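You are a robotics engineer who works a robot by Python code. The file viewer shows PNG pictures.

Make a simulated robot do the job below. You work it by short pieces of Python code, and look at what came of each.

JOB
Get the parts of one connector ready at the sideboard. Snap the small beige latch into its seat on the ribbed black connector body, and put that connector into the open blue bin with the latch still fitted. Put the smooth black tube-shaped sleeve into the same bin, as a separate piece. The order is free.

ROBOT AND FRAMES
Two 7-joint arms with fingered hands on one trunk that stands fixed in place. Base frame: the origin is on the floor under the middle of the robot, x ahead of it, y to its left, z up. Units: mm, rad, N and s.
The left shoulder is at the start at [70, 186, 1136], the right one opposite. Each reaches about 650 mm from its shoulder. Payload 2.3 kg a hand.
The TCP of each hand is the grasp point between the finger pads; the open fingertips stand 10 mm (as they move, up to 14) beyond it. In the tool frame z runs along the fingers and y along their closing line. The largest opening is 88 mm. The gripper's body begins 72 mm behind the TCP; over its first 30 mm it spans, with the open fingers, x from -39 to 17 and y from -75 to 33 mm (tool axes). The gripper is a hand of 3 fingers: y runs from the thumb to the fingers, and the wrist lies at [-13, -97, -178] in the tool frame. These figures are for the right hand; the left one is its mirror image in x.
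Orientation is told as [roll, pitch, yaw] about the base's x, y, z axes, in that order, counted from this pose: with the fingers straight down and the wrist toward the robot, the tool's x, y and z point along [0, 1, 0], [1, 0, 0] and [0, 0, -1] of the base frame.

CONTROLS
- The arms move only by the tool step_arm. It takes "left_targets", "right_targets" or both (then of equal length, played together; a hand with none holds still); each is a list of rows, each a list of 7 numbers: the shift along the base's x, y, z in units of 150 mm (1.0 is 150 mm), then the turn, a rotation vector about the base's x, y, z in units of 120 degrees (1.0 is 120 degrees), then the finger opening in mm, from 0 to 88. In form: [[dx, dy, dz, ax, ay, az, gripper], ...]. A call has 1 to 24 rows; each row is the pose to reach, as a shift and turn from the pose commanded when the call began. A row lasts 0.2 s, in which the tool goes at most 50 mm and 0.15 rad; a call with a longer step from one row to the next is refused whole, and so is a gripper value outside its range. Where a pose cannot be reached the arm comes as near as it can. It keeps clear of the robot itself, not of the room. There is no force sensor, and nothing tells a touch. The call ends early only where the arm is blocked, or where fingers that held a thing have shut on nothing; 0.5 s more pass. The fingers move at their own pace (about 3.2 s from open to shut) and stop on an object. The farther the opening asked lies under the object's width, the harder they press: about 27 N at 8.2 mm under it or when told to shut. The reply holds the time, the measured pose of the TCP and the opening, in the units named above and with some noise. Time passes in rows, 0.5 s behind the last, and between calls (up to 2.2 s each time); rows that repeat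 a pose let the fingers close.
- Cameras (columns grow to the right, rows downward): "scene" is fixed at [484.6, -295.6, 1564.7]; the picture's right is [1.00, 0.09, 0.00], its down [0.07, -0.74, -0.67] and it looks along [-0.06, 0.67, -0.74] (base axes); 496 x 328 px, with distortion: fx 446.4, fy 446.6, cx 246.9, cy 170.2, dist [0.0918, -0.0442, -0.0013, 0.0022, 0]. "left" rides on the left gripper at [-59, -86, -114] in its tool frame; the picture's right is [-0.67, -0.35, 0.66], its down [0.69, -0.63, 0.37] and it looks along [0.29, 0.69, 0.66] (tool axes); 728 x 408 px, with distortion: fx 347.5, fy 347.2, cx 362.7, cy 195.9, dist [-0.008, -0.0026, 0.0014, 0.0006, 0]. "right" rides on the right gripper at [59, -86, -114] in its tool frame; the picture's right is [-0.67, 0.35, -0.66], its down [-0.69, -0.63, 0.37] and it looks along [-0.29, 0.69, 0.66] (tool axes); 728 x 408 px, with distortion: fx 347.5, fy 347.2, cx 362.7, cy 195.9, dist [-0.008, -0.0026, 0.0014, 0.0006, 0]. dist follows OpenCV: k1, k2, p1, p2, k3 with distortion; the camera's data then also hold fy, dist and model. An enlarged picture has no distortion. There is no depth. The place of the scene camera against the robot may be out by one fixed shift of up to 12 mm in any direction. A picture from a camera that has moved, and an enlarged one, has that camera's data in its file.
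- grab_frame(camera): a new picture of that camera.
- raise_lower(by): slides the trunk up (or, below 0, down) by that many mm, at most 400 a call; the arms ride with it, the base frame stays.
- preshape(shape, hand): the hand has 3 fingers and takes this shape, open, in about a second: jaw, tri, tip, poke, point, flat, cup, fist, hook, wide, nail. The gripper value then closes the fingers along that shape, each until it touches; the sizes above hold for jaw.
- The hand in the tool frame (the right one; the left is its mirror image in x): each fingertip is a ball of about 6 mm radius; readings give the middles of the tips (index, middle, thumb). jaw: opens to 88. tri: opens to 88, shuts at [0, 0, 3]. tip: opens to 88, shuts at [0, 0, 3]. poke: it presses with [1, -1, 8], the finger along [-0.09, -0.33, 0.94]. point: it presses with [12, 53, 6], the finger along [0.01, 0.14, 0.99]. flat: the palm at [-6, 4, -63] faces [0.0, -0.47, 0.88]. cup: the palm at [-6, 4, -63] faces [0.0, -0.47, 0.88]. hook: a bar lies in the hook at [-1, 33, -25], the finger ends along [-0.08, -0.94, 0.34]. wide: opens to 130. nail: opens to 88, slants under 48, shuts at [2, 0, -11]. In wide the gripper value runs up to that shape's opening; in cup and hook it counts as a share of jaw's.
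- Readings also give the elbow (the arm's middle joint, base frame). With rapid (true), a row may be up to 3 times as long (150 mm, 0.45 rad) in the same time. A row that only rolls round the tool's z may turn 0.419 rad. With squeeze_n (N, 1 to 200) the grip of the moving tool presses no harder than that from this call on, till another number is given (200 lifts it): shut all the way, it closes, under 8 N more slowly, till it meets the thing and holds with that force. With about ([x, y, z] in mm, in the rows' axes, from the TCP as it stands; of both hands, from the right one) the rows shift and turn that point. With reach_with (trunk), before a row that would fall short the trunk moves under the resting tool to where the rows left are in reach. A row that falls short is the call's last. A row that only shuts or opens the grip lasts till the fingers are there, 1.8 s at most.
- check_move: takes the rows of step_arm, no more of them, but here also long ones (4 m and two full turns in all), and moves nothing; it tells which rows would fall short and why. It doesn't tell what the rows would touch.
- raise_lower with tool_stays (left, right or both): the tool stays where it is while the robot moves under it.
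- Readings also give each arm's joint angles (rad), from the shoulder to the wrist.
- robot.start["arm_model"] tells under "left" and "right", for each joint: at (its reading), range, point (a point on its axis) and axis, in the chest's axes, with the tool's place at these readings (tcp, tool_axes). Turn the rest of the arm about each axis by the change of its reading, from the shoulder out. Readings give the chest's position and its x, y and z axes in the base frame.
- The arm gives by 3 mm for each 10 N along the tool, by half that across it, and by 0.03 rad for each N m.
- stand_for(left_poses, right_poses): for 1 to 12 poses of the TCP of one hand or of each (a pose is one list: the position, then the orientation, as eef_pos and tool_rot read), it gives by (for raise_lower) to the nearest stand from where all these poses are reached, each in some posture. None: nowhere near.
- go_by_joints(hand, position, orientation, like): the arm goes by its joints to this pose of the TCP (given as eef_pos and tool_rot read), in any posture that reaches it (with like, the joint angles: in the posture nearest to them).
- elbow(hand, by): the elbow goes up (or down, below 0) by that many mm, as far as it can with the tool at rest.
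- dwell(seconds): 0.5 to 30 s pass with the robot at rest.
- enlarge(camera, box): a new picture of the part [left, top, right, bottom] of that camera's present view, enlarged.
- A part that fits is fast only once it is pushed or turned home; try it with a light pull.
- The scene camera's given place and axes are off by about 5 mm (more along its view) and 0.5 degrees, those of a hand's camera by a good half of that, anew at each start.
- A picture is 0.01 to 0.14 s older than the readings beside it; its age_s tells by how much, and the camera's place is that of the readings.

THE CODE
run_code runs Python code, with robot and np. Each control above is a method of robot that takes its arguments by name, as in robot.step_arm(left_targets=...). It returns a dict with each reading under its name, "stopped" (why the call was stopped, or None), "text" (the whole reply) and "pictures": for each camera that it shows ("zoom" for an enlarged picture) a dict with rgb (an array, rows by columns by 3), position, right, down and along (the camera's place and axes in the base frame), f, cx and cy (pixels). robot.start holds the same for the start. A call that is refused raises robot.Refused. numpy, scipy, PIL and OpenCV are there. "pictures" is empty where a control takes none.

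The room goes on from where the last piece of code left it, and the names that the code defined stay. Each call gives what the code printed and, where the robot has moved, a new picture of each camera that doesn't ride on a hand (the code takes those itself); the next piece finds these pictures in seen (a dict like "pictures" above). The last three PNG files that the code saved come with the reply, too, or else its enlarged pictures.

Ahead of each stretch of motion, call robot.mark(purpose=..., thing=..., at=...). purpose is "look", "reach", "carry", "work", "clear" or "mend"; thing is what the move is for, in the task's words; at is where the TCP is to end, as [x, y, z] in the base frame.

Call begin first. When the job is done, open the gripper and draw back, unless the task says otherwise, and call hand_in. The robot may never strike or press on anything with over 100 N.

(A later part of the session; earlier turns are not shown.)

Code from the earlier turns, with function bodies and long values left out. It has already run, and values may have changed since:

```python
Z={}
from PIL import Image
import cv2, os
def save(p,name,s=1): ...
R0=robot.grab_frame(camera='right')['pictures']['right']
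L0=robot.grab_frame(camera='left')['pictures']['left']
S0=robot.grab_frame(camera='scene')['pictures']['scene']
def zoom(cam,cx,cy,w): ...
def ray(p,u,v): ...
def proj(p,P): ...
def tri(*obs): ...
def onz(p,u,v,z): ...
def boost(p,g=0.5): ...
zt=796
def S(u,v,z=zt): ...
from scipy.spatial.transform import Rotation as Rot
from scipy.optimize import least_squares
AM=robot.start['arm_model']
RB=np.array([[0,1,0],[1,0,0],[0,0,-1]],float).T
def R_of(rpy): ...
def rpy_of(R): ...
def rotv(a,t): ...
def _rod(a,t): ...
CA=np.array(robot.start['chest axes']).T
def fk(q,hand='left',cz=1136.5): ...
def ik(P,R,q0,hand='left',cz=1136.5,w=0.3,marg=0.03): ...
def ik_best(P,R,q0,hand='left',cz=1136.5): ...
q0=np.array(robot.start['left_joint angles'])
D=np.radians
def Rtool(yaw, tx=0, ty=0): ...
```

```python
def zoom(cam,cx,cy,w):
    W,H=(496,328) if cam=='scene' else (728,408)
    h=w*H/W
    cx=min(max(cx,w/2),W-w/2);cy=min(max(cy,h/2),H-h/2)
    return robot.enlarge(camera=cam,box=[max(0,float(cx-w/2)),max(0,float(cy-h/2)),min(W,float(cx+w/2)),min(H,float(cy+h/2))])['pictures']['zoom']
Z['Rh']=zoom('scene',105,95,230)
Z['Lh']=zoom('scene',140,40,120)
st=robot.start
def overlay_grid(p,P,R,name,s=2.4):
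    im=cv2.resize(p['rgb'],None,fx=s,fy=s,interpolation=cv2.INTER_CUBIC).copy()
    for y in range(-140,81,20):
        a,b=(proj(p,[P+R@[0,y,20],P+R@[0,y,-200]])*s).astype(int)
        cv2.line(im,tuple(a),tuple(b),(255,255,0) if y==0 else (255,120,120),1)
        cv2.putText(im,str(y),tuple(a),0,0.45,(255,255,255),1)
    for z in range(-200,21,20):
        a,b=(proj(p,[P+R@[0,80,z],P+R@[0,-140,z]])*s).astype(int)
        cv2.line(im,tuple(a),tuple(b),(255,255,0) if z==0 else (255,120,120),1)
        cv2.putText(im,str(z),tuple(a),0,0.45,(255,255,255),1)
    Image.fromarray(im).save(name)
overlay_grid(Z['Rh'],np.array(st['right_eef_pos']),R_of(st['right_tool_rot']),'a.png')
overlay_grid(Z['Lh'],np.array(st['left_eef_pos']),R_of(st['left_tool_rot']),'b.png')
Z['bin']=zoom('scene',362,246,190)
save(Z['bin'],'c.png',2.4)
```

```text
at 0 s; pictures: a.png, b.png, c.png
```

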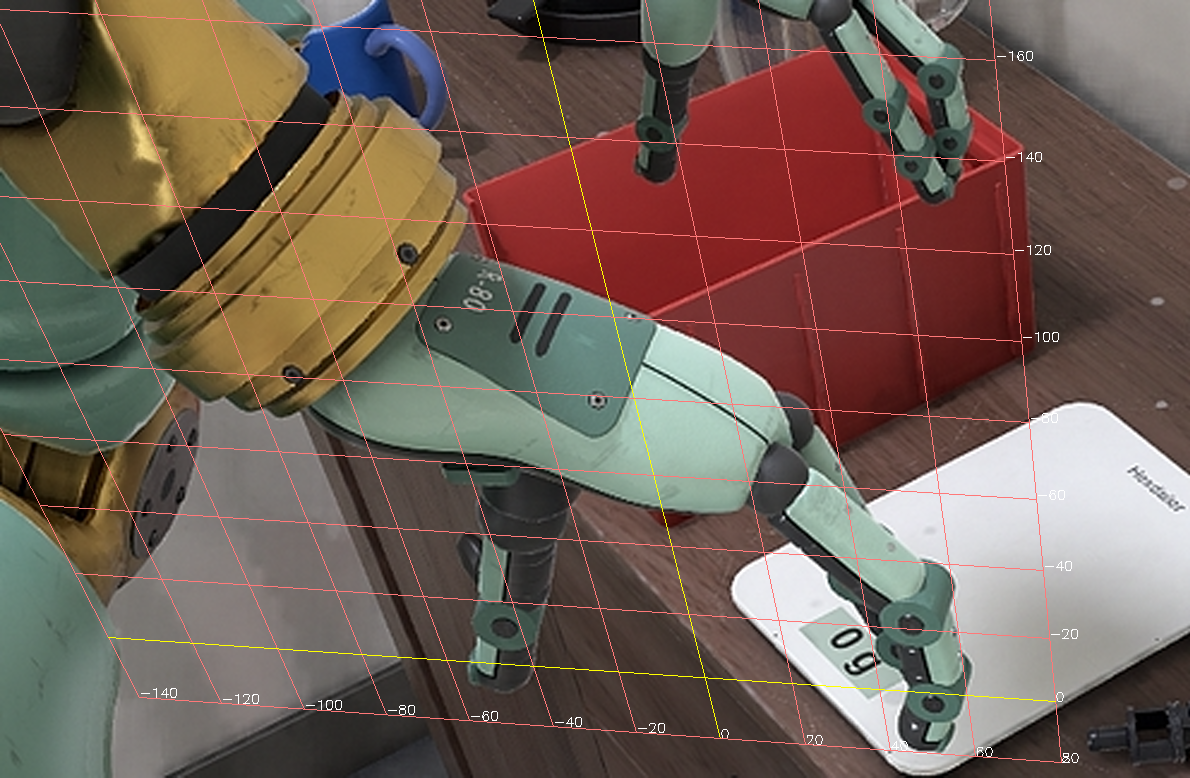

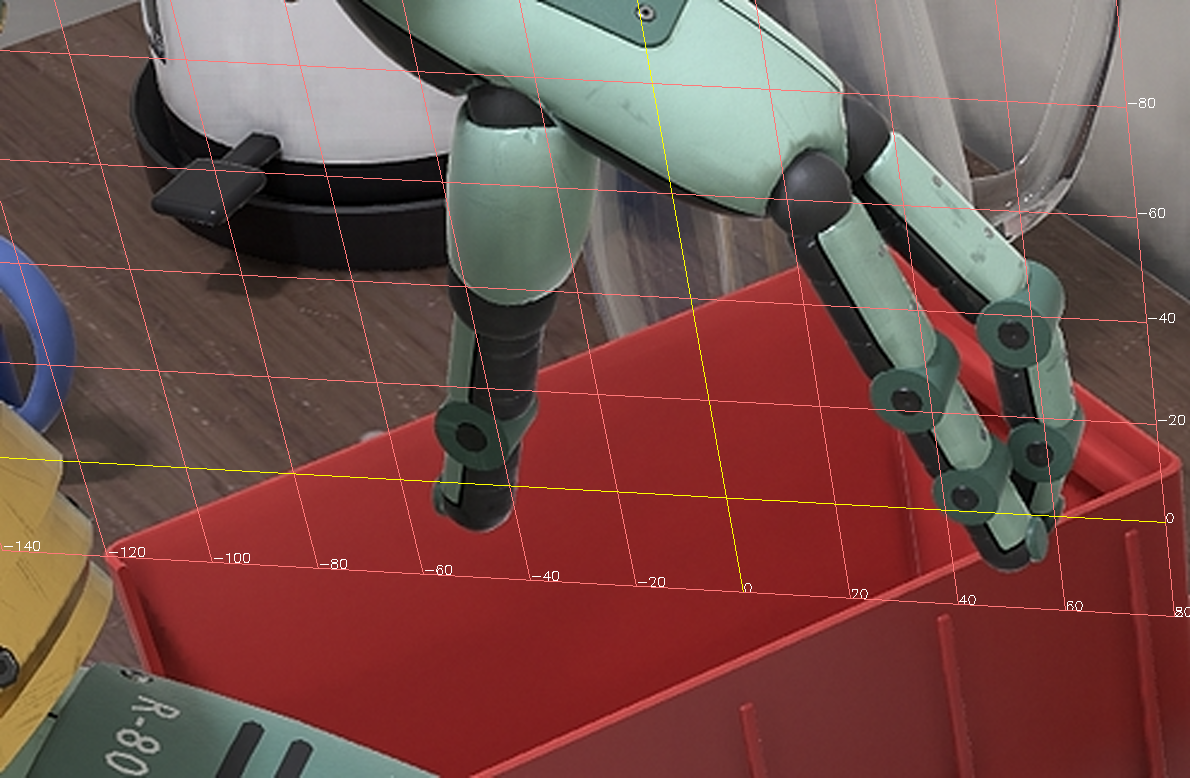

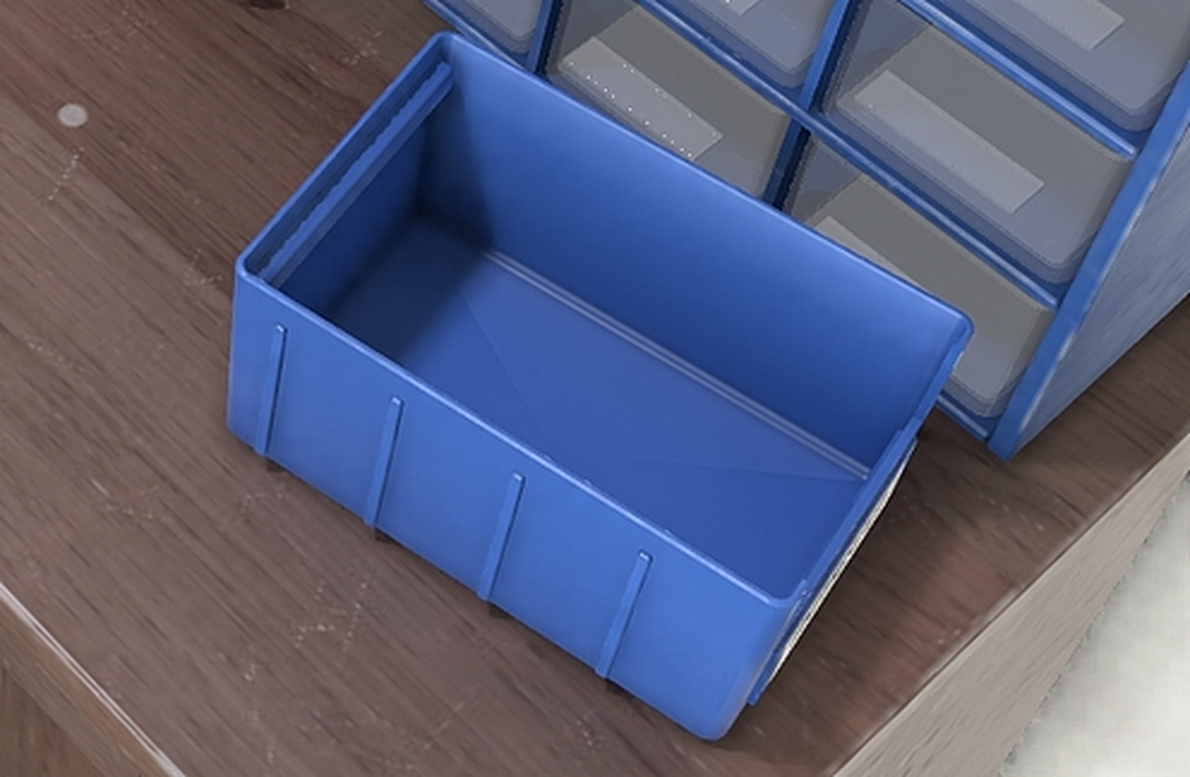

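```python
def seg(a,b,r0,r1,n):
    a=np.array(a,float);b=np.array(b,float)
    return [np.r_[a+(b-a)*t,r0+(r1-r0)*t] for t in np.linspace(0,1,n)]
def hand_spheres(g):
    h=g/2+6;s=[]
    ax=np.array([0,.605,.796]);e1=np.array([1.,0,0]);e2=np.cross(ax,e1)
    for t in (0,25,50,68):
        for a in np.linspace(0,2*np.pi,14,endpoint=False):
            s.append(np.r_[np.array([13,-97,-178])+ax*t+29*(np.cos(a)*e1+np.sin(a)*e2),5])
    for x in (-3,11,25): s+=seg([x,-50,-108],[x,20,-74],15,14,6)
    s+=seg([-9,-35,-85],[-8,-22-h*.4,-47],15,14,4)+seg([-6,-20-h*.5,-35],[0,-h,2],9,7,5)
    s+=seg([-12,22,-66],[-10,25+h*.4,-32],10,9,4)+seg([-10,25+h*.4,-32],[-5,h,2],9,7,5)
    s+=seg([12,26,-72],[11,32+h*.4,-36],10,9,4)+seg([11,32+h*.4,-36],[9,h,3],9,7,5)
    s+=seg([-62,-93,-121],[-20,-80,-150],17,10,3)
    return np.array(s)
rim=np.array([onz(Z['bin'],u/2.4,v/2.4,886) for u,v in [(232,266),(444,28),(980,318),(790,607)]])
print(rim, [np.linalg.norm(rim[i]-rim[i-1]) for i in range(4)])
print(onz(Z['bin'],226/2.4,430/2.4,796),onz(Z['bin'],716/2.4,745/2.4,796))
BC=np.array([646,184.]);ba=D(-33.3);BU=np.array([np.cos(ba),np.sin(ba)]);BV=np.array([-BU[1],BU[0]])
def boxd(p,c,h):
    q=abs(p-np.array(c))-np.array(h);return np.linalg.norm(np.maximum(q,0),axis=1)+np.minimum(q.max(1),0)
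def env_d(W,floor=False):
    b=np.c_[(W[:,:2]-BC)@BU,(W[:,:2]-BC)@BV,W[:,2]]
    d=np.min([boxd(b,[-84,0,841],[6,57,45]),boxd(b,[86,0,841],[4,57,45]),boxd(b,[0,54,841],[90,3,45]),boxd(b,[0,-54,841],[90,3,45])],0)
    c=np.c_[(W[:,:2]-[511,479])@[.7071,-.7071],(W[:,:2]-[511,479])@[.7071,.7071],W[:,2]]
    dc=boxd(c,[198,90,946],[200,90,150])
    return d,dc
def clear(P,R,g,extra=None):
    s=hand_spheres(g)
    if extra is not None: s=np.vstack([s,extra])
    W=s[:,:3]@R.T+P;d,dc=env_d(W)
    return (d-s[:,3]).min(),(dc-s[:,3]).min(),(W[:,2]-s[:,3]).min()-zt
# sleeve geometry
print('closed end',tri((Z['Ls'],538/1.3,403/1.3),(Z['Rs'],116/1.3,309/1.3),(Z['Ss'],198/1.8,237/1.8)))
print('strap end',tri((Z['Ls'],305/1.3,403/1.3),(Z['Rs'],198/1.3,66/1.3),(Z['Ss'],545/1.8,112/1.8)))
print('open end',onz(Z['Ss'],681/1.8,366/1.8,813), onz(Z['Ss'],198/1.8,237/1.8,813))
print('strap',[onz(Z['Ls'],u/1.3,v/1.3,808) for u,v in [(450,432),(425,405),(390,388),(355,383),(305,400)]])
SH=np.array([69.8,185.5,1030])
sl=np.array(seg([-22,0,0],[22,0,0],20,20,5)+[[-5,55,8,6]])
res=[]
for yaw in range(-50,91,10):
    best=(-99,)
    for tx in range(-30,31,10):
      for ty in range(-10,31,5):
        R=Rtool(yaw,tx,ty)
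        for u in range(-50,21,5):
          for v in range(-20,21,5):
            P=np.r_[BC+u*BU+v*BV,820]
            r=np.linalg.norm(P+R@[13,-97,-178]-SH)
            if r>438 or r<425: continue
            c=min(clear(P,R,46,sl)[:2])
            if c>best[0]: best=(round(c,1),tx,ty,u,v,round(r))
    print(yaw,best)
```

```text
[[540.36 187.05 886.  ]
 [606.17 285.07 886.  ]
 [757.01 189.1  886.  ]
 [690.79  89.88 886.  ]] [np.float64(179.08439862210219), np.float64(118.0583304476175), np.float64(178.78853575172423), np.float64(119.28651470197666)]
[546.62 187.3  796.  ] [691.11  93.66 796.  ]
closed end (array([487.2, 396.8, 814.4]), [3.2, 3.1, 1.4])
strap end (array([537.3, 437.2, 802.4]), [3.1, 2.7, 1.7])
open end [558.26 379.48 813.  ] [488.62 397.94 813.  ]
strap [array([499.28, 412.05, 808.  ]), array([508.42, 412.84, 808.  ]), array([517.72, 416.49, 808.  ]), array([525.01, 421.7 , 808.  ]), array([531.04, 432.28, 808.  ])]
-50 (np.float64(-9.1), 30, 0, -25, 0, 438)
-40 (np.float64(-1.3), 30, 10, -10, 5, 437)
-30 (np.float64(-0.8), 20, 15, -10, 0, 435)
-20 (np.float64(1.6), 10, 20, -5, 0, 434)
-10 (np.float64(3.3), 10, 10, -25, 5, 435)
0 (np.float64(4.2), 0, 10, -25, 5, 436)
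10 (np.float64(3.5), -10, 10, -15, 0, 436)
20 (np.float64(1.2), -10, 5, -30, -5, 431)
30 (np.float64(-1.5), -20, 5, -10, -5, 437)
40 (np.float64(-4.2), -20, 5, -15, -5, 434)
50 (np.float64(-6.8), -30, 0, 0, -10, 436)
60 (np.float64(-8.4), -30, -5, -5, -15, 438)
70 (np.float64(-13.3), -30, 10, -50, 20, 427)
80 (np.float64(-12.4), -30, 10, -50, -20, 432)
90 (np.float64(-14.3), -30, 0, -50, -20, 437)
at 0 s; pictures: none, as the robot has not moved
```

```python
SP={'A':np.array([489.2,308,796.]),'B':np.array([393.6,378.1,796]),'C':np.array([378.9,359.3,796])}
OBS=[]  # (name, cam, standstill id, picture, u, v)
def zoom_at(cam,full,P,mm):
    u,v=proj(full,P)[0];H,W=full['rgb'].shape[:2]
    dist=(np.array(P)-full['position'])@full['along']
    if dist<0 or not(3<u<W-3 and 3<v<H-3): return None
    return zoom(cam,u,v,min(W,max(24,mm*full['f']/dist)))
def find_spot(p,P):
    u0,v0=proj(p,P)[0]
    g=cv2.GaussianBlur(p['rgb'].astype(np.float32).min(2),(0,0),2)
    sc=p['f']/((P-p['position'])@p['along'])
    bg=np.median(g);m=(g>bg+22).astype(np.uint8)
    n,lab,stt,cen=cv2.connectedComponentsWithStats(m)
    c=[(np.hypot(*(cen[i]-[u0,v0]))/sc,i) for i in range(1,n) if 8<stt[i,4]/sc**2<130 and stt[i,4]>0.6*stt[i,2]*stt[i,3]]
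    if not c or min(c)[0]>9: return None
    return cen[min(c)[1]]
def log_spots(cam,full,sid):
    out=[]
    for k,P in SP.items():
        z=zoom_at(cam,full,P,60)
        if z is None: continue
        c=find_spot(z,P)
        if c is None: continue
        OBS.append((k,cam,sid,z,c[0],c[1]))
        im=z['rgb'].copy();cv2.drawMarker(im,(int(c[0]),int(c[1])),(255,0,0));out.append(cv2.resize(im,(300,190)))
        print(cam,k,onz(z,*c,zt))
    return out
t=log_spots('scene',S0,0)+log_spots('left',L0,0)+log_spots('right',R0,0)
def sheet(t,name,nc=4):
    t=list(t)
    while len(t)%nc: t.append(np.zeros_like(t[0]))
    Image.fromarray(np.vstack([np.hstack(t[i:i+nc]) for i in range(0,len(t),nc)])).save(name)
sheet(t,'a.png')
Z['Rl2']=zoom('right',69,155,56);Z['Ll2']=zoom('left',528.5,157.5,50)
save(Z['Rl2'],'b.png',2);save(Z['Ll2'],'c.png',2)
```

```text
scene A [491.37 309.8  796.  ]
scene B [395.21 379.69 796.  ]
scene C [380.8  361.02 796.  ]
left A [487.52 305.07 796.  ]
left B [391.09 376.59 796.  ]
left C [376.45 357.87 796.  ]
right A [490.08 310.81 796.  ]
at 0 s; pictures: a.png, b.png, c.png
```

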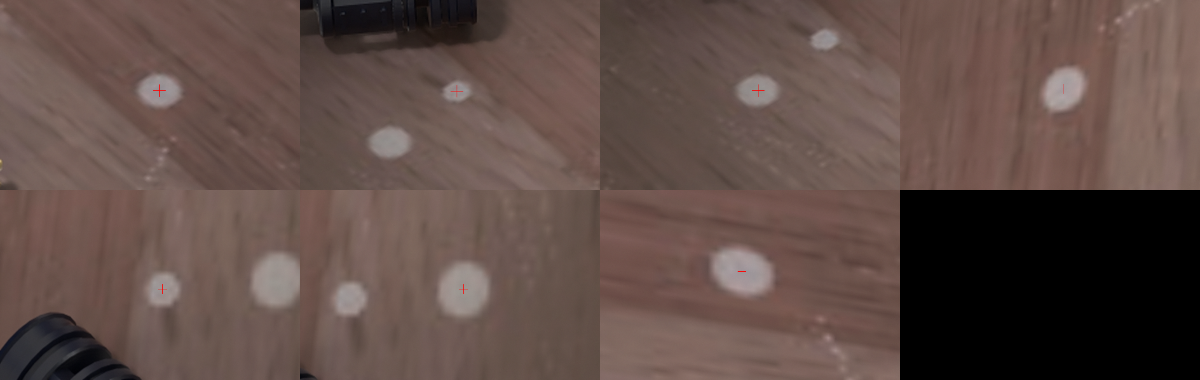

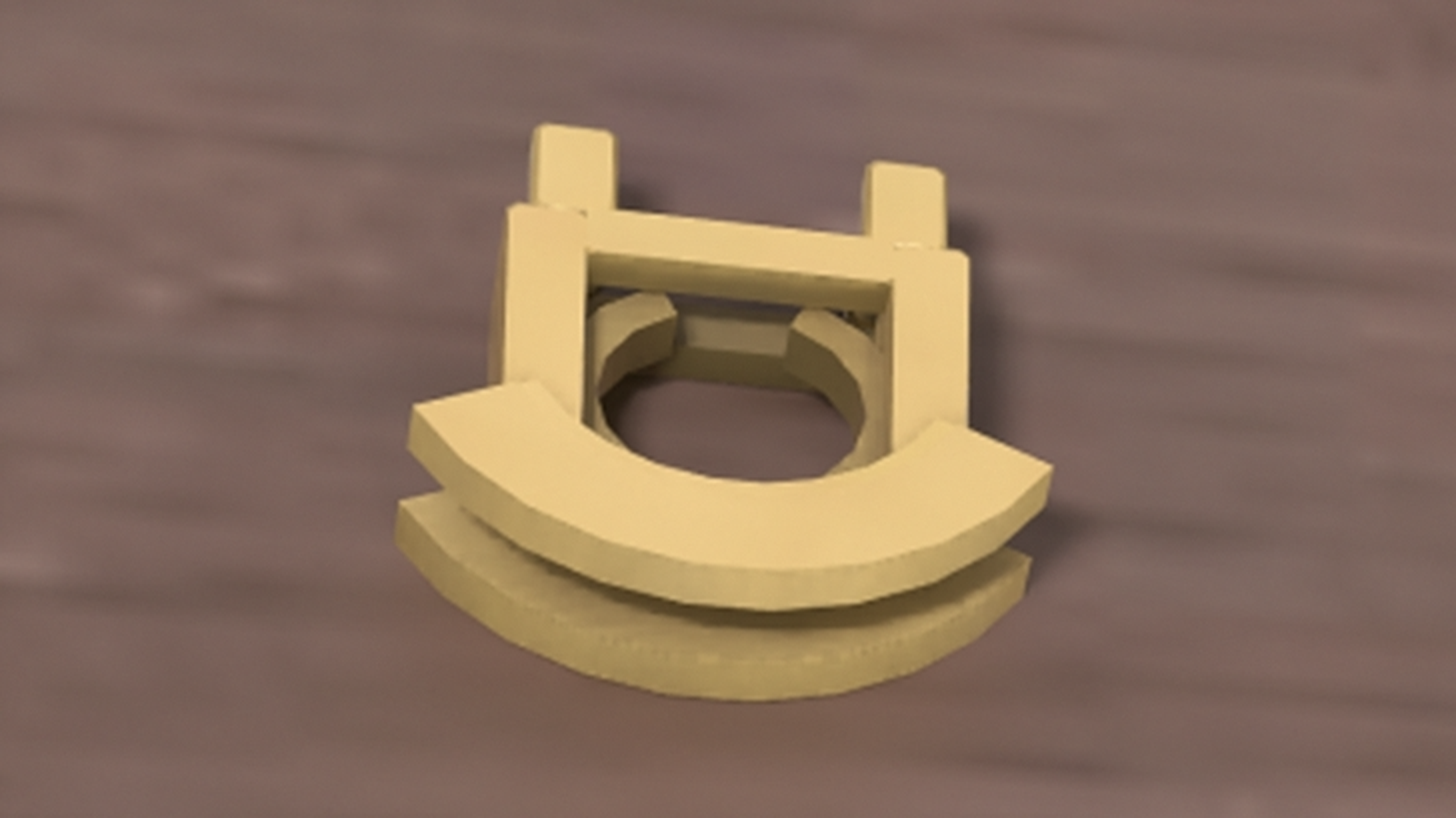

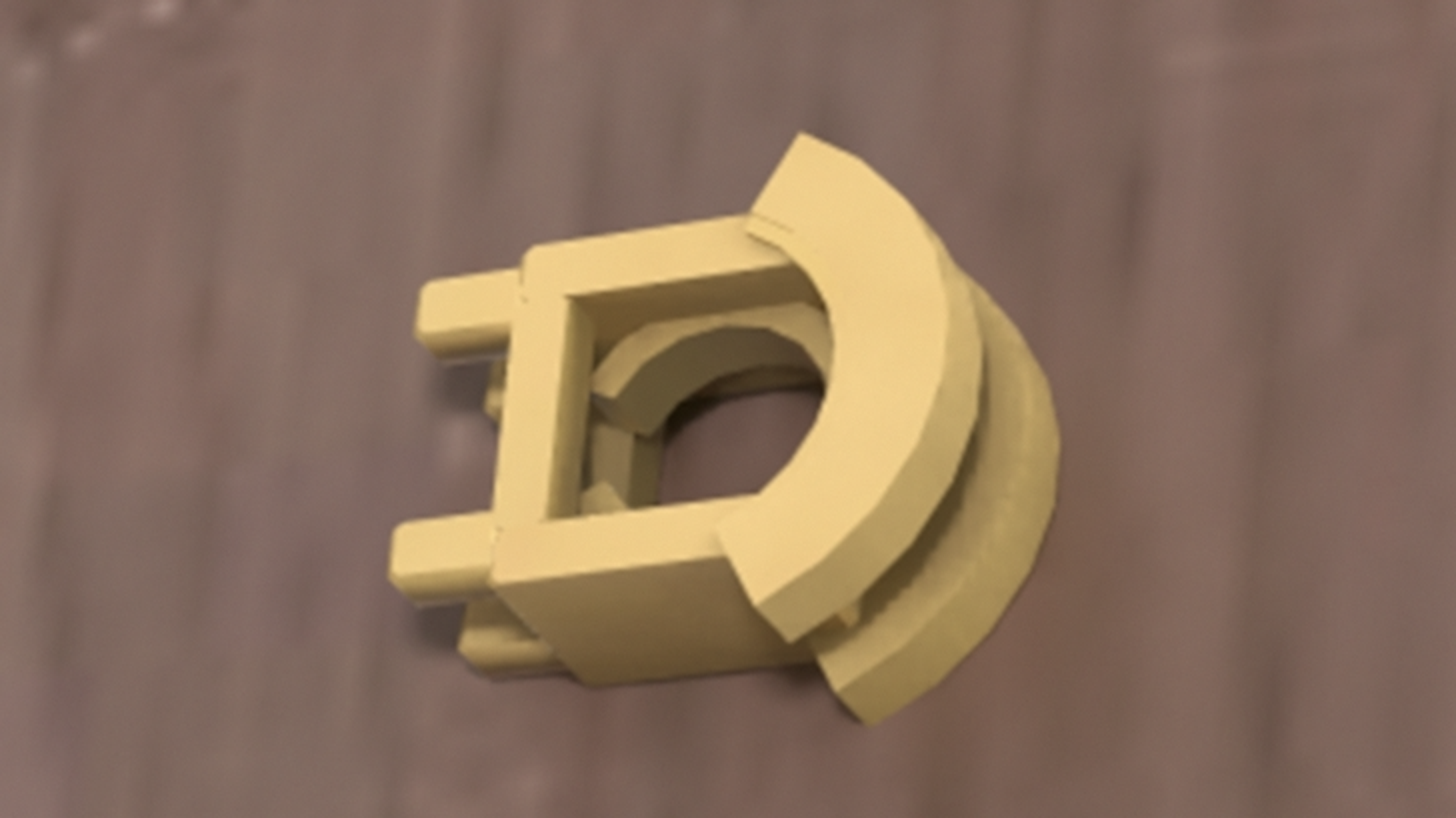

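```python
def add(cam,sid,p,s,**pts):
    for k,(u,v) in pts.items(): OBS.append((k,cam,sid,p,(u+.5)/s-.5,(v+.5)/s-.5))
add('right',0,Z['Rl2'],2,capL=(413,405),capR=(1053,467),endL=(508,204),endR=(968,251),inL=(587,251),inR=(892,281),lowL=(399,500),lowR=(1032,559))
add('left',0,Z['Ll2'],2,capL=(757,606),capR=(801,131),endL=(492,583),endR=(526,246),inL=(547,518),inR=(568,296),lowL=(838,692),botL=(869,727))
add('scene',0,Z['Sl'],2.4,capL=(386,219),capR=(645,466),endL=(582,166),endR=(769,341),inL=(585,214),inR=(707,331),lowR=(639,567),botR=(637,611))
RD={0:robot.start}
def show(r,h='left'):
    print('t',r['clock'],'stopped',r['stopped'],'pos',r[h+'_eef_pos'],'rot',r[h+'_tool_rot'],'gap',r[h+'_finger_gap'],'\n tips',r[h+'_fingertips'],'q',r[h+'_joint angles'],'elbow',r[h+'_elbow'],'chest',r['chest position'])
print(robot.stand_for(left_poses=[[520,388,814,*rpy_of(Rtool(75,0,8))],[628,202,822,*rpy_of(Rtool(0,0,10))],[440,272,804,*rpy_of(Rtool(-45,45))],[367,402,820,*rpy_of(Rtool(102,-45))]])['text'])
robot.mark(purpose='reach',thing='smooth black sleeve',at=[255,377,1007])
r=robot.raise_lower(by=-105);show(r);show(r,'right');RD[1]=r
L1=robot.grab_frame(camera='left')['pictures']['left'];R1=robot.grab_frame(camera='right')['pictures']['right']
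t=log_spots('left',L1,1)+log_spots('right',R1,1)
Z['Lb1']=zoom_at('left',L1,[365,400,808],100);Z['Ll1']=zoom_at('left',L1,[438,269,804],60)
save(L1,'a.png',1.5);save(boost(Z['Lb1']),'b.png',2);save(Z['Ll1'],'c.png',2)
```

```text
by: None
t 1.8 stopped None pos [254.2, 377.5, 1008.6] rot [0.002, 0.0, -0.002] gap 87.5 
 tips [[-5.6, 49.4, 2.3], [8.0, 50.1, 2.6], [-0.8, -50.1, 0.7]] q [2.745, -0.115, -1.494, 2.046, -2.04, 1.332, 1.286] elbow [158.3, 185.6, 1244.6] chest [2.5, 3.1, 1031.0]
t 1.8 stopped None pos [323.3, 57.5, 1086.5] rot [-0.002, 0.002, 0.002] gap 87.4 
 tips [[4.0, 49.3, 1.4], [-8.7, 49.7, 3.1], [-0.2, -50.1, 0.9]] q [2.672, -0.002, 1.436, 1.445, 2.039, 1.504, -1.744] elbow [177.8, -166.5, 1235.0] chest [2.5, 3.1, 1031.0]
left A [492.78 304.46 796.  ]
left B [394.89 376.58 796.  ]
left C [380.07 357.64 796.  ]
right A [490.32 310.58 796.  ]
at 2 s; pictures: scene, a.png, b.png, c.png
```

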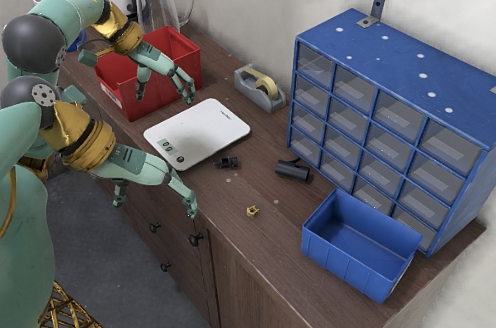

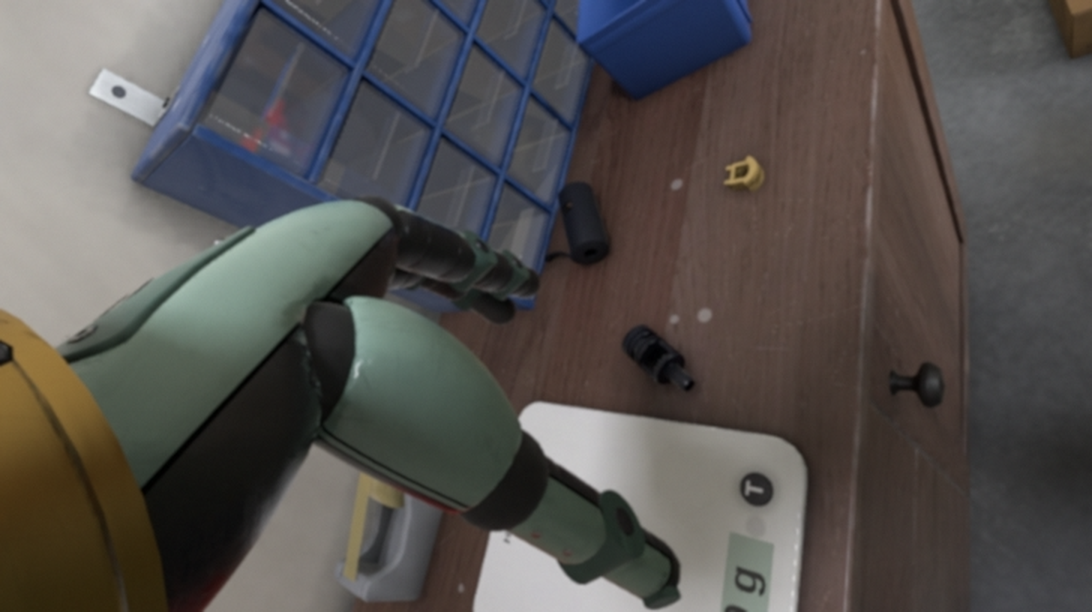

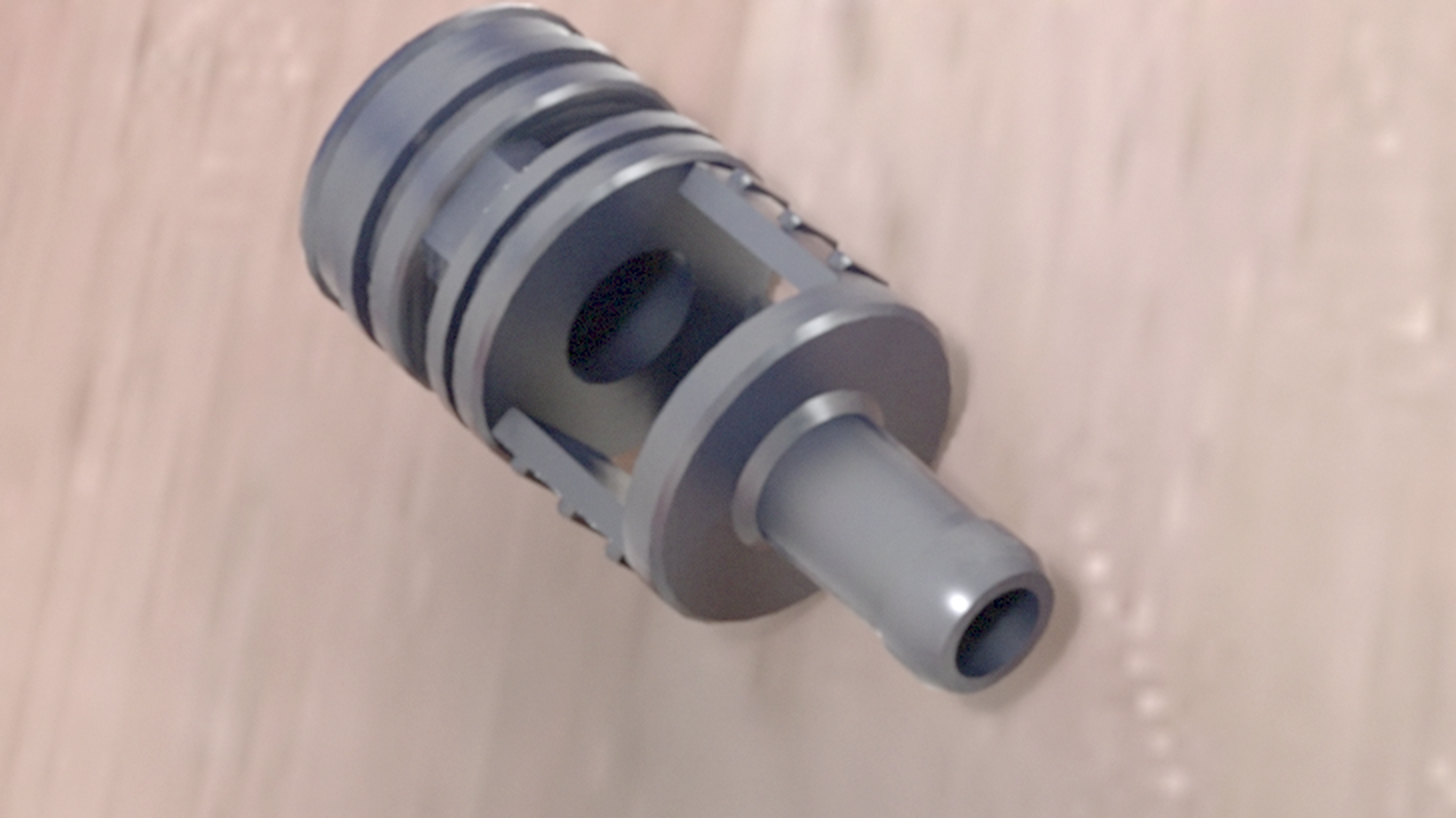

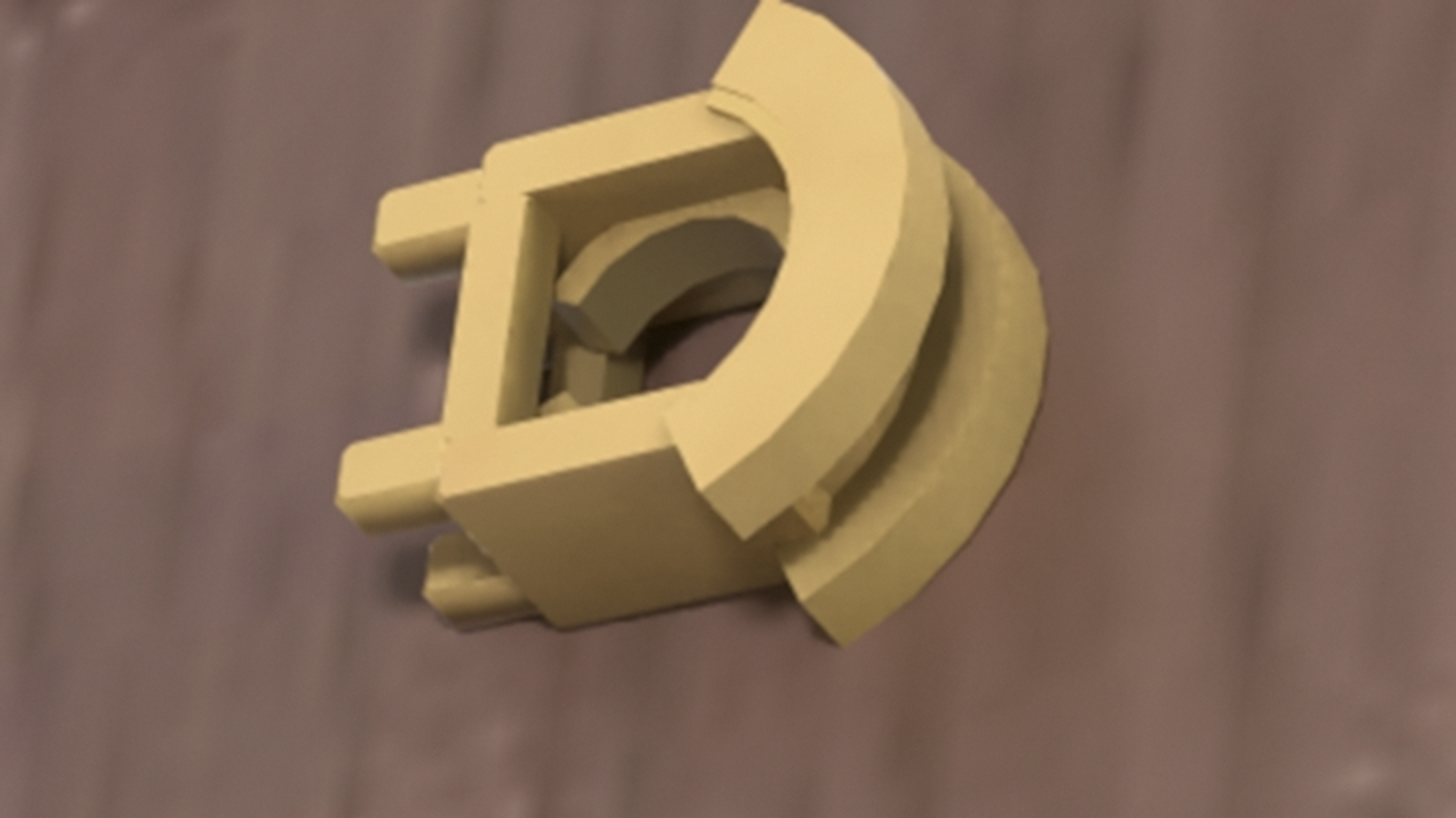

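```python
for p in (L0,L1,Z['Lb1'],Z['Ll1']): print({a:(np.round(b,4).tolist() if isinstance(b,np.ndarray) else b) for a,b in p.items() if a!='rgb'})
for pose in [[520,388,814,*rpy_of(Rtool(75,0,8))],[628,202,822,*rpy_of(Rtool(0,0,10))],[620,202,822,*rpy_of(Rtool(0,0,10))],[610,202,822,*rpy_of(Rtool(0,0,10))],[600,202,822,*rpy_of(Rtool(0,0,10))],[440,272,804,*rpy_of(Rtool(-45,45))],[367,402,820,*rpy_of(Rtool(102,-45))]]:
    print(np.array(pose),robot.stand_for(left_poses=[[float(x) for x in pose]])['text'])
L1b=robot.grab_frame(camera='left')['pictures']['left']
for k,P in SP.items():
    z=zoom_at('left',L1b,P,60);print(k,onz(z,*find_spot(z,P),zt))
Z['cam']=zoom('scene',125,60,160)
r=RD[1]
overlay_grid(Z['cam'],np.array(r['left_eef_pos'])+[0,-59,0],R_of(r['left_tool_rot']),'a.png')
```

```text
{'position': [169.5, 318.0, 1226.3], 'right': [-0.3514, -0.6681, -0.6558], 'down': [-0.6286, 0.6875, -0.3636], 'along': [0.6938, 0.2845, -0.6616], 'f': 347.5, 'cx': 362.7, 'cy': 195.9, 'fy': 347.2, 'dist': [-0.008, -0.0026, 0.0014, 0.0006, 0.0], 'model': 'radial', 'age_s': 0.04}
{'position': [170.0, 318.2, 1124.4], 'right': [-0.3496, -0.6701, -0.6548], 'down': [-0.6288, 0.6859, -0.3662], 'along': [0.6945, 0.2837, -0.6612], 'f': 347.5, 'cx': 362.7, 'cy': 195.9, 'fy': 347.2, 'dist': [-0.008, -0.0026, 0.0014, 0.0006, 0.0], 'model': 'radial', 'age_s': 0.017}
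{'position': [170.0, 318.2, 1124.4], 'right': [-0.3496, -0.6701, -0.6548], 'down': [-0.6288, 0.6859, -0.3662], 'along': [0.6945, 0.2837, -0.6612], 'f': 2673.8, 'cx': -248.2, 'cy': -154.9, 'age_s': 0.017}
{'position': [170.0, 318.2, 1124.4], 'right': [-0.3496, -0.6701, -0.6548], 'down': [-0.6288, 0.6859, -0.3662], 'along': [0.6945, 0.2837, -0.6612], 'f': 4623.5, 'cx': -1430.6, 'cy': 1227.1, 'age_s': 0.017}
[520.   388.   814.     0.    -0.14   1.31] by: 0.0
[628.   202.   822.     0.    -0.17   0.  ] by: None
[620.   202.   822.     0.    -0.17   0.  ] by: None
[610.   202.   822.     0.    -0.17   0.  ] by: 0.0
[600.   202.   822.     0.    -0.17   0.  ] by: 0.0
[440.   272.   804.     0.79   0.    -0.79] by: 0.0
[367.   402.   820.    -0.79   0.     1.78] by: 0.0
A [492.77 304.45 796.  ]
B [394.9  376.59 796.  ]
C [380.07 357.63 796.  ]
at 2 s; pictures: scene, a.png
```

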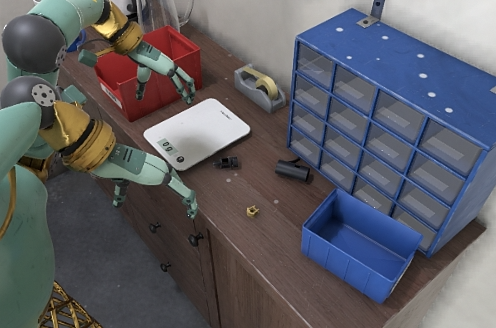

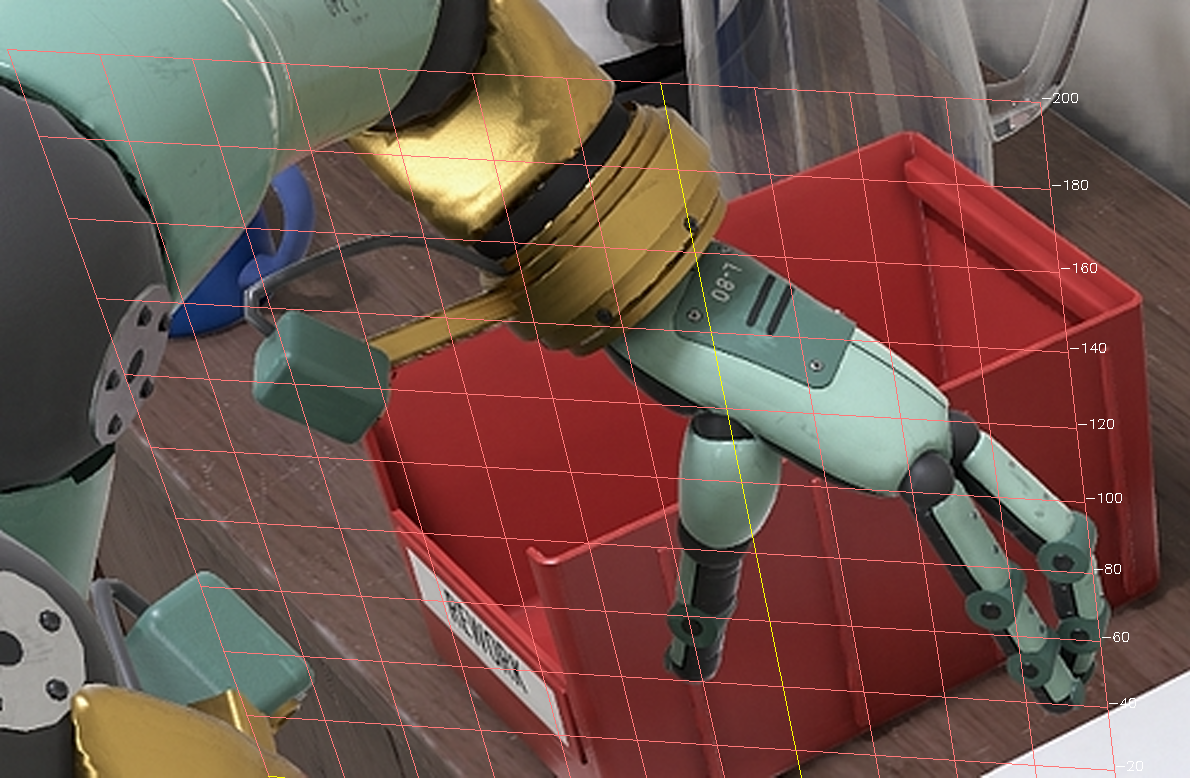

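```python
from scipy.optimize import minimize
from scipy.spatial.transform import Slerp
from scipy.interpolate import PchipInterpolator
CMD={'P':np.array([254.8,377.5,1007.7]),'R':R_of([0,0,0]),'g':88.}
def row(P,R,g):
    return [*((np.array(P)-CMD['P'])/150),*(Rot.from_matrix(R@CMD['R'].T).as_rotvec()/D(120)),float(g)]
def plan(wps,v=38,w=0.125,n=None,ease=True):
    Ps=[CMD['P']]+[np.array(x[0],float) for x in wps];Rs=[CMD['R']]+[x[1] for x in wps];gs=[CMD['g']]+[x[2] for x in wps]
    c=[0]
    for i in range(1,len(Ps)):
        c.append(c[-1]+max(np.linalg.norm(Ps[i]-Ps[i-1])/v,Rot.from_matrix(Rs[i]@Rs[i-1].T).magnitude()/w,1e-3))
    c=np.array(c);fp=PchipInterpolator(c,np.array(Ps));fr=Slerp(c,Rot.from_matrix(Rs))
    N=n or int(np.ceil(c[-1]))+(1 if ease and c[-1]>1.5 else 0)
    while True:
        sp=np.ones(N)
        if ease and N>2: sp[0]=sp[-1]=.5
        s=np.minimum(np.cumsum(sp)/sp.sum()*c[-1],c[-1])
        out=[(fp(t),fr(t).as_matrix(),float(np.interp(t,c,gs))) for t in s]
        if np.linalg.norm(np.diff([Ps[0]]+[o[0] for o in out],axis=0),axis=1).max()<49: return out
        N+=1
def rows(pl): return [[float(x) for x in row(*p)] for p in pl]
def run(pl,**kw):
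    while pl:
        part,pl=pl[:24],pl[24:]
        r=robot.step_arm(left_targets=rows(part),**kw)
        CMD.update(P=np.array(part[-1][0]),R=part[-1][1],g=part[-1][2])
        if r['stopped']: print(r['text']);break
    RD[max(RD)+1]=r;show(r)
    print(' sid',max(RD),'cmd',CMD['P'],'err',np.array(r['left_eef_pos'])-CMD['P'],np.round(Rot.from_matrix(R_of(r['left_tool_rot'])@CMD['R'].T).as_rotvec(),4).tolist())
    return r
for x in (612,614,616,618): print(x,robot.stand_for(left_poses=[[x,202,822,0,-0.1745,0]])['text'])
def opt_place(z,rmax,g,extra,x0=(0,0,12,-25,5),ylim=(-60,100)):
    def PR(x): return np.r_[BC+x[3]*BU+x[4]*BV,z],Rtool(*x[:3])
    def f(x):
        P,R=PR(x);r=np.linalg.norm(P+R@[13,-97,-178]-SH)
        return -min(clear(P,R,g,extra)[:2])+3*max(0,r-rmax)+max(0,ylim[0]-x[0],x[0]-ylim[1])
    rs=[minimize(f,np.array(x0)+np.random.randn(5)*10,method='Nelder-Mead',options=dict(maxfev=800)) for _ in range(6)]
    b=min(rs,key=lambda s:s.fun);return b.x,-b.fun,PR(b.x)
for z in (816,822,830,840):
    x,c,(P,R)=opt_place(z,423,46,sl);s=np.vstack([hand_spheres(46),sl]);d=env_d(s[:,:3]@R.T+P)[0]-s[:,3]
    print(z,x,round(c,1),P,[s[i].round().tolist() for i in np.argsort(d)[:4]])
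Rs=Rtool(75.5,0,10)
pl=plan([([400,385,935],Rtool(45,0,5),70),([512,380,865],Rs,56)])
print(len(pl),robot.check_move(left_targets=rows(pl))['text'])
print(robot.check_move(left_targets=rows([pl[7],pl[-1],([522,388,814],Rs,56),([500,360,940],Rs,56),([600,215,940],Rtool(0,0,20),56),([625,202,822],Rtool(0,0,15),56),([630,202,822],Rtool(0,0,15),56),([635,202,822],Rtool(0,0,15),56),([640,202,822],Rtool(0,0,15),56),([645,202,822],Rtool(0,0,15),56),([650,202,822],Rtool(0,0,15),56)]))['text'])
```

```text
612 by: 0.0
614 by: None
616 by: None
618 by: None
816 [ 11.09  -1.04  14.73 -28.48   8.52] 0.6 [626.87 206.76 816.  ] [[-9.0, -35.0, -85.0, 15.0], [25.0, -22.0, -94.0, 15.0], [25.0, -8.0, -88.0, 14.0], [-5.0, 55.0, 8.0, 6.0]]
822 [  63.66   39.4    32.67 -932.7     0.32] 619.4 [-133.38  696.34  822.  ] [[-62.0, -93.0, -121.0, 17.0], [-41.0, -86.0, -136.0, 14.0], [-13.0, -87.0, -186.0, 5.0], [-5.0, -79.0, -192.0, 5.0]]
830 [  6.94 -13.7   16.13 -13.75  -1.12] 5.6 [633.89 190.61 830.  ] [[-9.0, -35.0, -72.0, 15.0], [25.0, -22.0, -94.0, 15.0], [11.0, 44.0, -36.0, 9.0], [11.0, 44.0, -36.0, 9.0]]
840 [-1.67 -7.74 21.52 -7.5   2.  ] 8.5 [640.83 189.79 840.  ] [[-9.0, -35.0, -72.0, 15.0], [-8.0, -34.0, -60.0, 14.0], [-8.0, -34.0, -47.0, 14.0], [22.0, 0.0, 0.0, 20.0]]
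12 left hand would fall short: row 8, 9, 10, 11, 12 (row 8: the arm would meet the other arm; short by 9.0 mm and 0.035 rad; another posture of the arm reaches the last pose; with reach_with the robot looks for a place from which the rows are in reach)
left fingertips at the last pose, as now bent (base frame): [[528.0, 425.0, 872.0], [515.0, 429.0, 872.0], [498.0, 331.0, 856.0]]
left hand would fall short: row 2, 3, 4, 5 (row 2: joint 2, 7 at its end (1 is at the shoulder); short by 69.0 mm and 0.279 rad; the last pose is in reach with the trunk moved by -50.0 mm; with reach_with the robot looks for a place from which the rows are in reach)
left fingertips at the last pose, as now bent (base frame): [[697.0, 196.0, 834.0], [698.0, 210.0, 833.0], [601.0, 201.0, 809.0]]
at 2 s; pictures: scene
```

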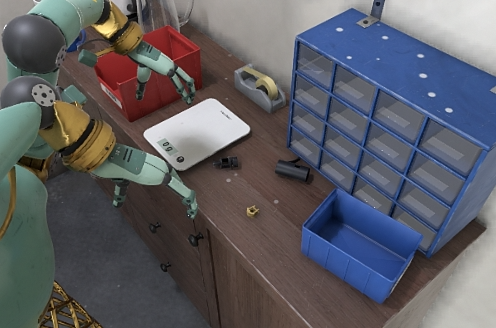

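```python
CZ=1031
qn=np.array(RD[1]['left_joint angles'])
def jpath(qa,qb,g=88,n=8):
    for t in np.linspace(0,1,n+1):
        P,R,pts=fk(qa+(qb-qa)*t,cz=CZ)
        print('   ',round(t,2),P.round(),np.degrees(rpy_of(R)).round(),'elb',pts[3].round(),'clear',np.round(clear(P,R,g)))
for P,R in [([400,385,935],Rtool(45,0,5)),([450,385,910],Rtool(65,0,8)),([480,370,890],Rtool(75.5,0,10))]:
    for like in ([2.3,0.4,0.0,1.3,-1.2,-0.9,1.5],[2.3,0.3,-0.3,1.3,-0.8,-0.9,1.3]):
        q,e=ik(np.array(P),R,np.array(like),cz=CZ);print(P,q,round(e,2));jpath(qn,q,n=6)
rr=lambda n:[[0,-1.2*min(1,(i+1)/6),0,0,0,0,88] for i in range(n)]
print(robot.check_move(left_targets=rows(pl),right_targets=rr(len(pl)))['text'])
```

```text
[400, 385, 935] [ 2.9   0.42 -0.29  1.96 -1.51 -0.49  1.56] 0.01
    0.0 [ 251.  375. 1010.] [ 0. -0. -0.] elb [ 160.  182. 1242.] clear [317. 218. 204.]
    0.17 [285. 403. 982.] [ 3. -1.  5.] elb [ 159.  202. 1242.] clear [298. 177. 176.]
    0.33 [319. 419. 960.] [ 5. -3. 12.] elb [ 156.  221. 1241.] clear [276. 141. 152.]
    0.5 [350. 424. 944.] [ 5. -5. 19.] elb [ 153.  239. 1238.] clear [255. 112. 134.]
    0.67 [376. 419. 934.] [ 4. -7. 28.] elb [ 150.  255. 1235.] clear [237.  90. 124.]
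    0.83 [393. 406. 931.] [ 2. -7. 36.] elb [ 145.  271. 1230.] clear [222.  81. 121.]
    1.0 [400. 385. 935.] [-0. -5. 45.] elb [ 140.  286. 1225.] clear [211.  88. 126.]
[400, 385, 935] [ 2.78  0.14 -0.49  1.96 -1.02 -0.18  1.26] 0.0
    0.0 [ 251.  375. 1010.] [ 0. -0. -0.] elb [ 160.  182. 1242.] clear [317. 218. 204.]
    0.17 [296. 402. 999.] [ 6. -5.  4.] elb [ 162.  191. 1241.] clear [295. 170. 190.]
    0.33 [335. 420. 990.] [  8. -10.  10.] elb [ 164.  200. 1240.] clear [275. 127. 177.]
    0.5 [367. 428. 981.] [  8. -13.  18.] elb [ 166.  208. 1238.] clear [259.  96. 165.]
    0.67 [388. 426. 969.] [  6. -14.  27.] elb [ 167.  215. 1237.] clear [245.  76. 153.]
    0.83 [399. 413. 953.] [  3. -11.  36.] elb [ 168.  222. 1235.] clear [229.  73. 139.]
    1.0 [400. 385. 935.] [ 0. -5. 45.] elb [ 168.  228. 1234.] clear [211.  88. 126.]
[450, 385, 910] [ 2.52  0.32 -0.09  1.64 -1.37 -0.75  1.86] 0.0
    0.0 [ 251.  375. 1010.] [ 0. -0. -0.] elb [ 160.  182. 1242.] clear [317. 218. 204.]
    0.17 [300. 412. 982.] [6. 1. 6.] elb [ 173.  198. 1236.] clear [291. 159. 176.]
    0.33 [351. 432. 959.] [10. -2. 14.] elb [ 184.  212. 1229.] clear [260. 106. 152.]
    0.5 [397. 438. 942.] [11. -7. 24.] elb [ 194.  225. 1220.] clear [234.  63. 131.]
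    0.67 [431. 430. 928.] [  8. -11.  36.] elb [ 202.  237. 1211.] clear [213.  36. 114.]
    0.83 [449. 412. 917.] [  4. -11.  50.] elb [ 209.  248. 1202.] clear [175.  34. 103.]
    1.0 [450. 385. 910.] [ 0. -8. 65.] elb [ 214.  259. 1194.] clear [152.  54.  98.]
[450, 385, 910] [ 2.46  0.06 -0.35  1.64 -0.97 -0.49  1.67] 0.0
    0.0 [ 251.  375. 1010.] [ 0. -0. -0.] elb [ 160.  182. 1242.] clear [317. 218. 204.]
    0.17 [307. 413. 999.] [ 8. -3.  6.] elb [ 174.  188. 1236.] clear [293. 155. 192.]
    0.33 [361. 436. 991.] [12. -8. 14.] elb [ 187.  193. 1228.] clear [267.  98. 179.]
    0.5 [406. 444. 981.] [ 12. -14.  24.] elb [ 199.  197. 1220.] clear [248.  53. 165.]
    0.67 [437. 439. 965.] [  8. -16.  37.] elb [ 211.  201. 1212.] clear [231.  27. 146.]
    0.83 [452. 420. 941.] [  3. -15.  51.] elb [ 221.  204. 1203.] clear [188.  27. 123.]
    1.0 [450. 385. 910.] [ 0. -8. 65.] elb [ 230.  207. 1194.] clear [152.  54.  98.]
[480, 370, 890] [ 2.28  0.21 -0.02  1.35 -1.2  -0.92  1.91] 0.0
    0.0 [ 251.  375. 1010.] [ 0. -0. -0.] elb [ 160.  182. 1242.] clear [317. 218. 204.]
    0.17 [314. 421. 988.] [10.  0.  6.] elb [ 181.  193. 1232.] clear [286. 143. 182.]
    0.33 [382. 444. 971.] [16. -5. 14.] elb [ 201.  203. 1219.] clear [249.  75. 162.]
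    0.5 [440. 446. 955.] [ 16. -12.  24.] elb [ 218.  212. 1205.] clear [219.  22. 140.]
    0.67 [478. 432. 937.] [ 11. -17.  39.] elb [ 233.  219. 1189.] clear [173.   0. 117.]
    0.83 [492. 407. 914.] [  4. -17.  57.] elb [ 245.  226. 1174.] clear [129.   9.  95.]
    1.0 [480. 370. 890.] [  0. -10.  75.] elb [ 255.  233. 1158.] clear [104.  47.  76.]
[480, 370, 890] [ 2.24 -0.01 -0.3   1.35 -0.81 -0.73  1.74] 0.0
    0.0 [ 251.  375. 1010.] [ 0. -0. -0.] elb [ 160.  182. 1242.] clear [317. 218. 204.]
    0.17 [ 319.  425. 1005.] [12. -3.  7.] elb [ 182.  185. 1232.] clear [292. 140. 198.]
    0.33 [ 387.  451. 1004.] [ 18. -10.  15.] elb [ 202.  188. 1219.] clear [266.  69. 190.]
    0.5 [444. 456. 996.] [ 18. -18.  25.] elb [ 220.  190. 1205.] clear [248.  14. 176.]
    0.67 [480. 445. 975.] [ 11. -23.  41.] elb [ 236.  191. 1189.] clear [194.  -8. 151.]
    0.83 [492. 417. 938.] [  3. -20.  58.] elb [ 251.  191. 1173.] clear [145.   3. 116.]
    1.0 [480. 370. 890.] [  0. -10.  75.] elb [ 263.  191. 1156.] clear [104.  47.  76.]
left hand would fall short: row 9, 10, 11, 12 (row 9: the arm would meet the robot's body; short by 19.0 mm and 0.087 rad; another posture of the arm reaches the last pose; with reach_with the robot looks for a place from which the rows are in reach)
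left fingertips at the last pose, as now bent (base frame): [[528.0, 425.0, 872.0], [515.0, 429.0, 872.0], [498.0, 331.0, 856.0]]
right fingertips at the last pose, as now bent (base frame): [[372.0, -119.0, 1084.0], [373.0, -133.0, 1083.0], [273.0, -124.0, 1085.0]]
at 2 s; pictures: scene
```

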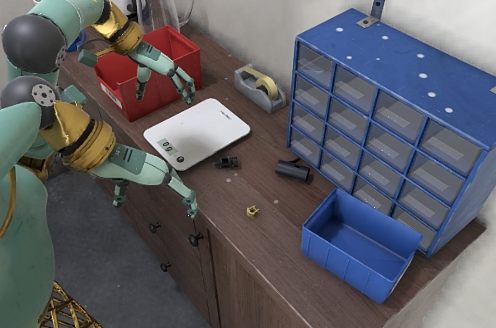

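```python
P=np.array([420,380,925.]);R=Rtool(55,0,6)
q,e=ik(P,R,np.array([2.4,0.4,0.0,1.5,-1.2,-0.9,1.5]),cz=CZ);print(q,e);jpath(qn,q,n=6)
robot.mark(purpose='reach',thing='smooth black sleeve',at=[522,388,814])
r=robot.go_by_joints(hand='left',position=P.tolist(),orientation=rpy_of(R).tolist(),like=q.tolist());show(r);RD[2]=r
CMD.update(P=P,R=R)
L2=robot.grab_frame(camera='left')['pictures']['left']
t=log_spots('left',L2,2)
Z['Lb2_']=zoom_at('left',L2,[367,400,808],95);Z['Ls2']=zoom_at('left',L2,[522,395,812],170)
save(L2,'a.png',1.5);save(boost(Z['Lb2_']),'b.png',2);save(boost(Z['Ls2'],.6),'c.png',1.5)
```

```text
[ 2.74  0.39 -0.16  1.86 -1.49 -0.65  1.77] 0.0012532104538439202
    0.0 [ 251.  375. 1010.] [ 0. -0. -0.] elb [ 160.  182. 1242.] clear [317. 218. 204.]
    0.17 [290. 405. 979.] [4. 0. 6.] elb [ 165.  201. 1240.] clear [294. 170. 174.]
    0.33 [330. 422. 955.] [ 7. -2. 14.] elb [ 168.  218. 1236.] clear [268. 128. 148.]
    0.5 [367. 426. 937.] [ 7. -5. 23.] elb [ 171.  234. 1232.] clear [244.  95. 128.]
    0.67 [396. 419. 926.] [ 5. -7. 33.] elb [ 172.  249. 1227.] clear [225.  72. 115.]
    0.83 [414. 403. 922.] [ 3. -8. 44.] elb [ 173.  263. 1221.] clear [209.  66. 111.]
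    1.0 [420. 380. 925.] [ 0. -6. 55.] elb [ 172.  276. 1216.] clear [193.  77. 115.]
t 5.1 stopped None pos [420.8, 380.7, 925.1] rot [-0.003, -0.101, 0.962] gap 87.9 
 tips [[-5.6, 49.4, 2.3], [8.0, 50.1, 2.6], [-0.8, -50.1, 0.7]] q [2.752, 0.328, -0.209, 1.881, -1.447, -0.586, 1.766] elbow [171.8, 262.4, 1220.9] chest [3.2, 3.0, 1032.0]
left A [485.43 304.7  796.  ]
left B [387.45 377.15 796.  ]
at 5 s; pictures: scene, a.png, b.png, c.png
```

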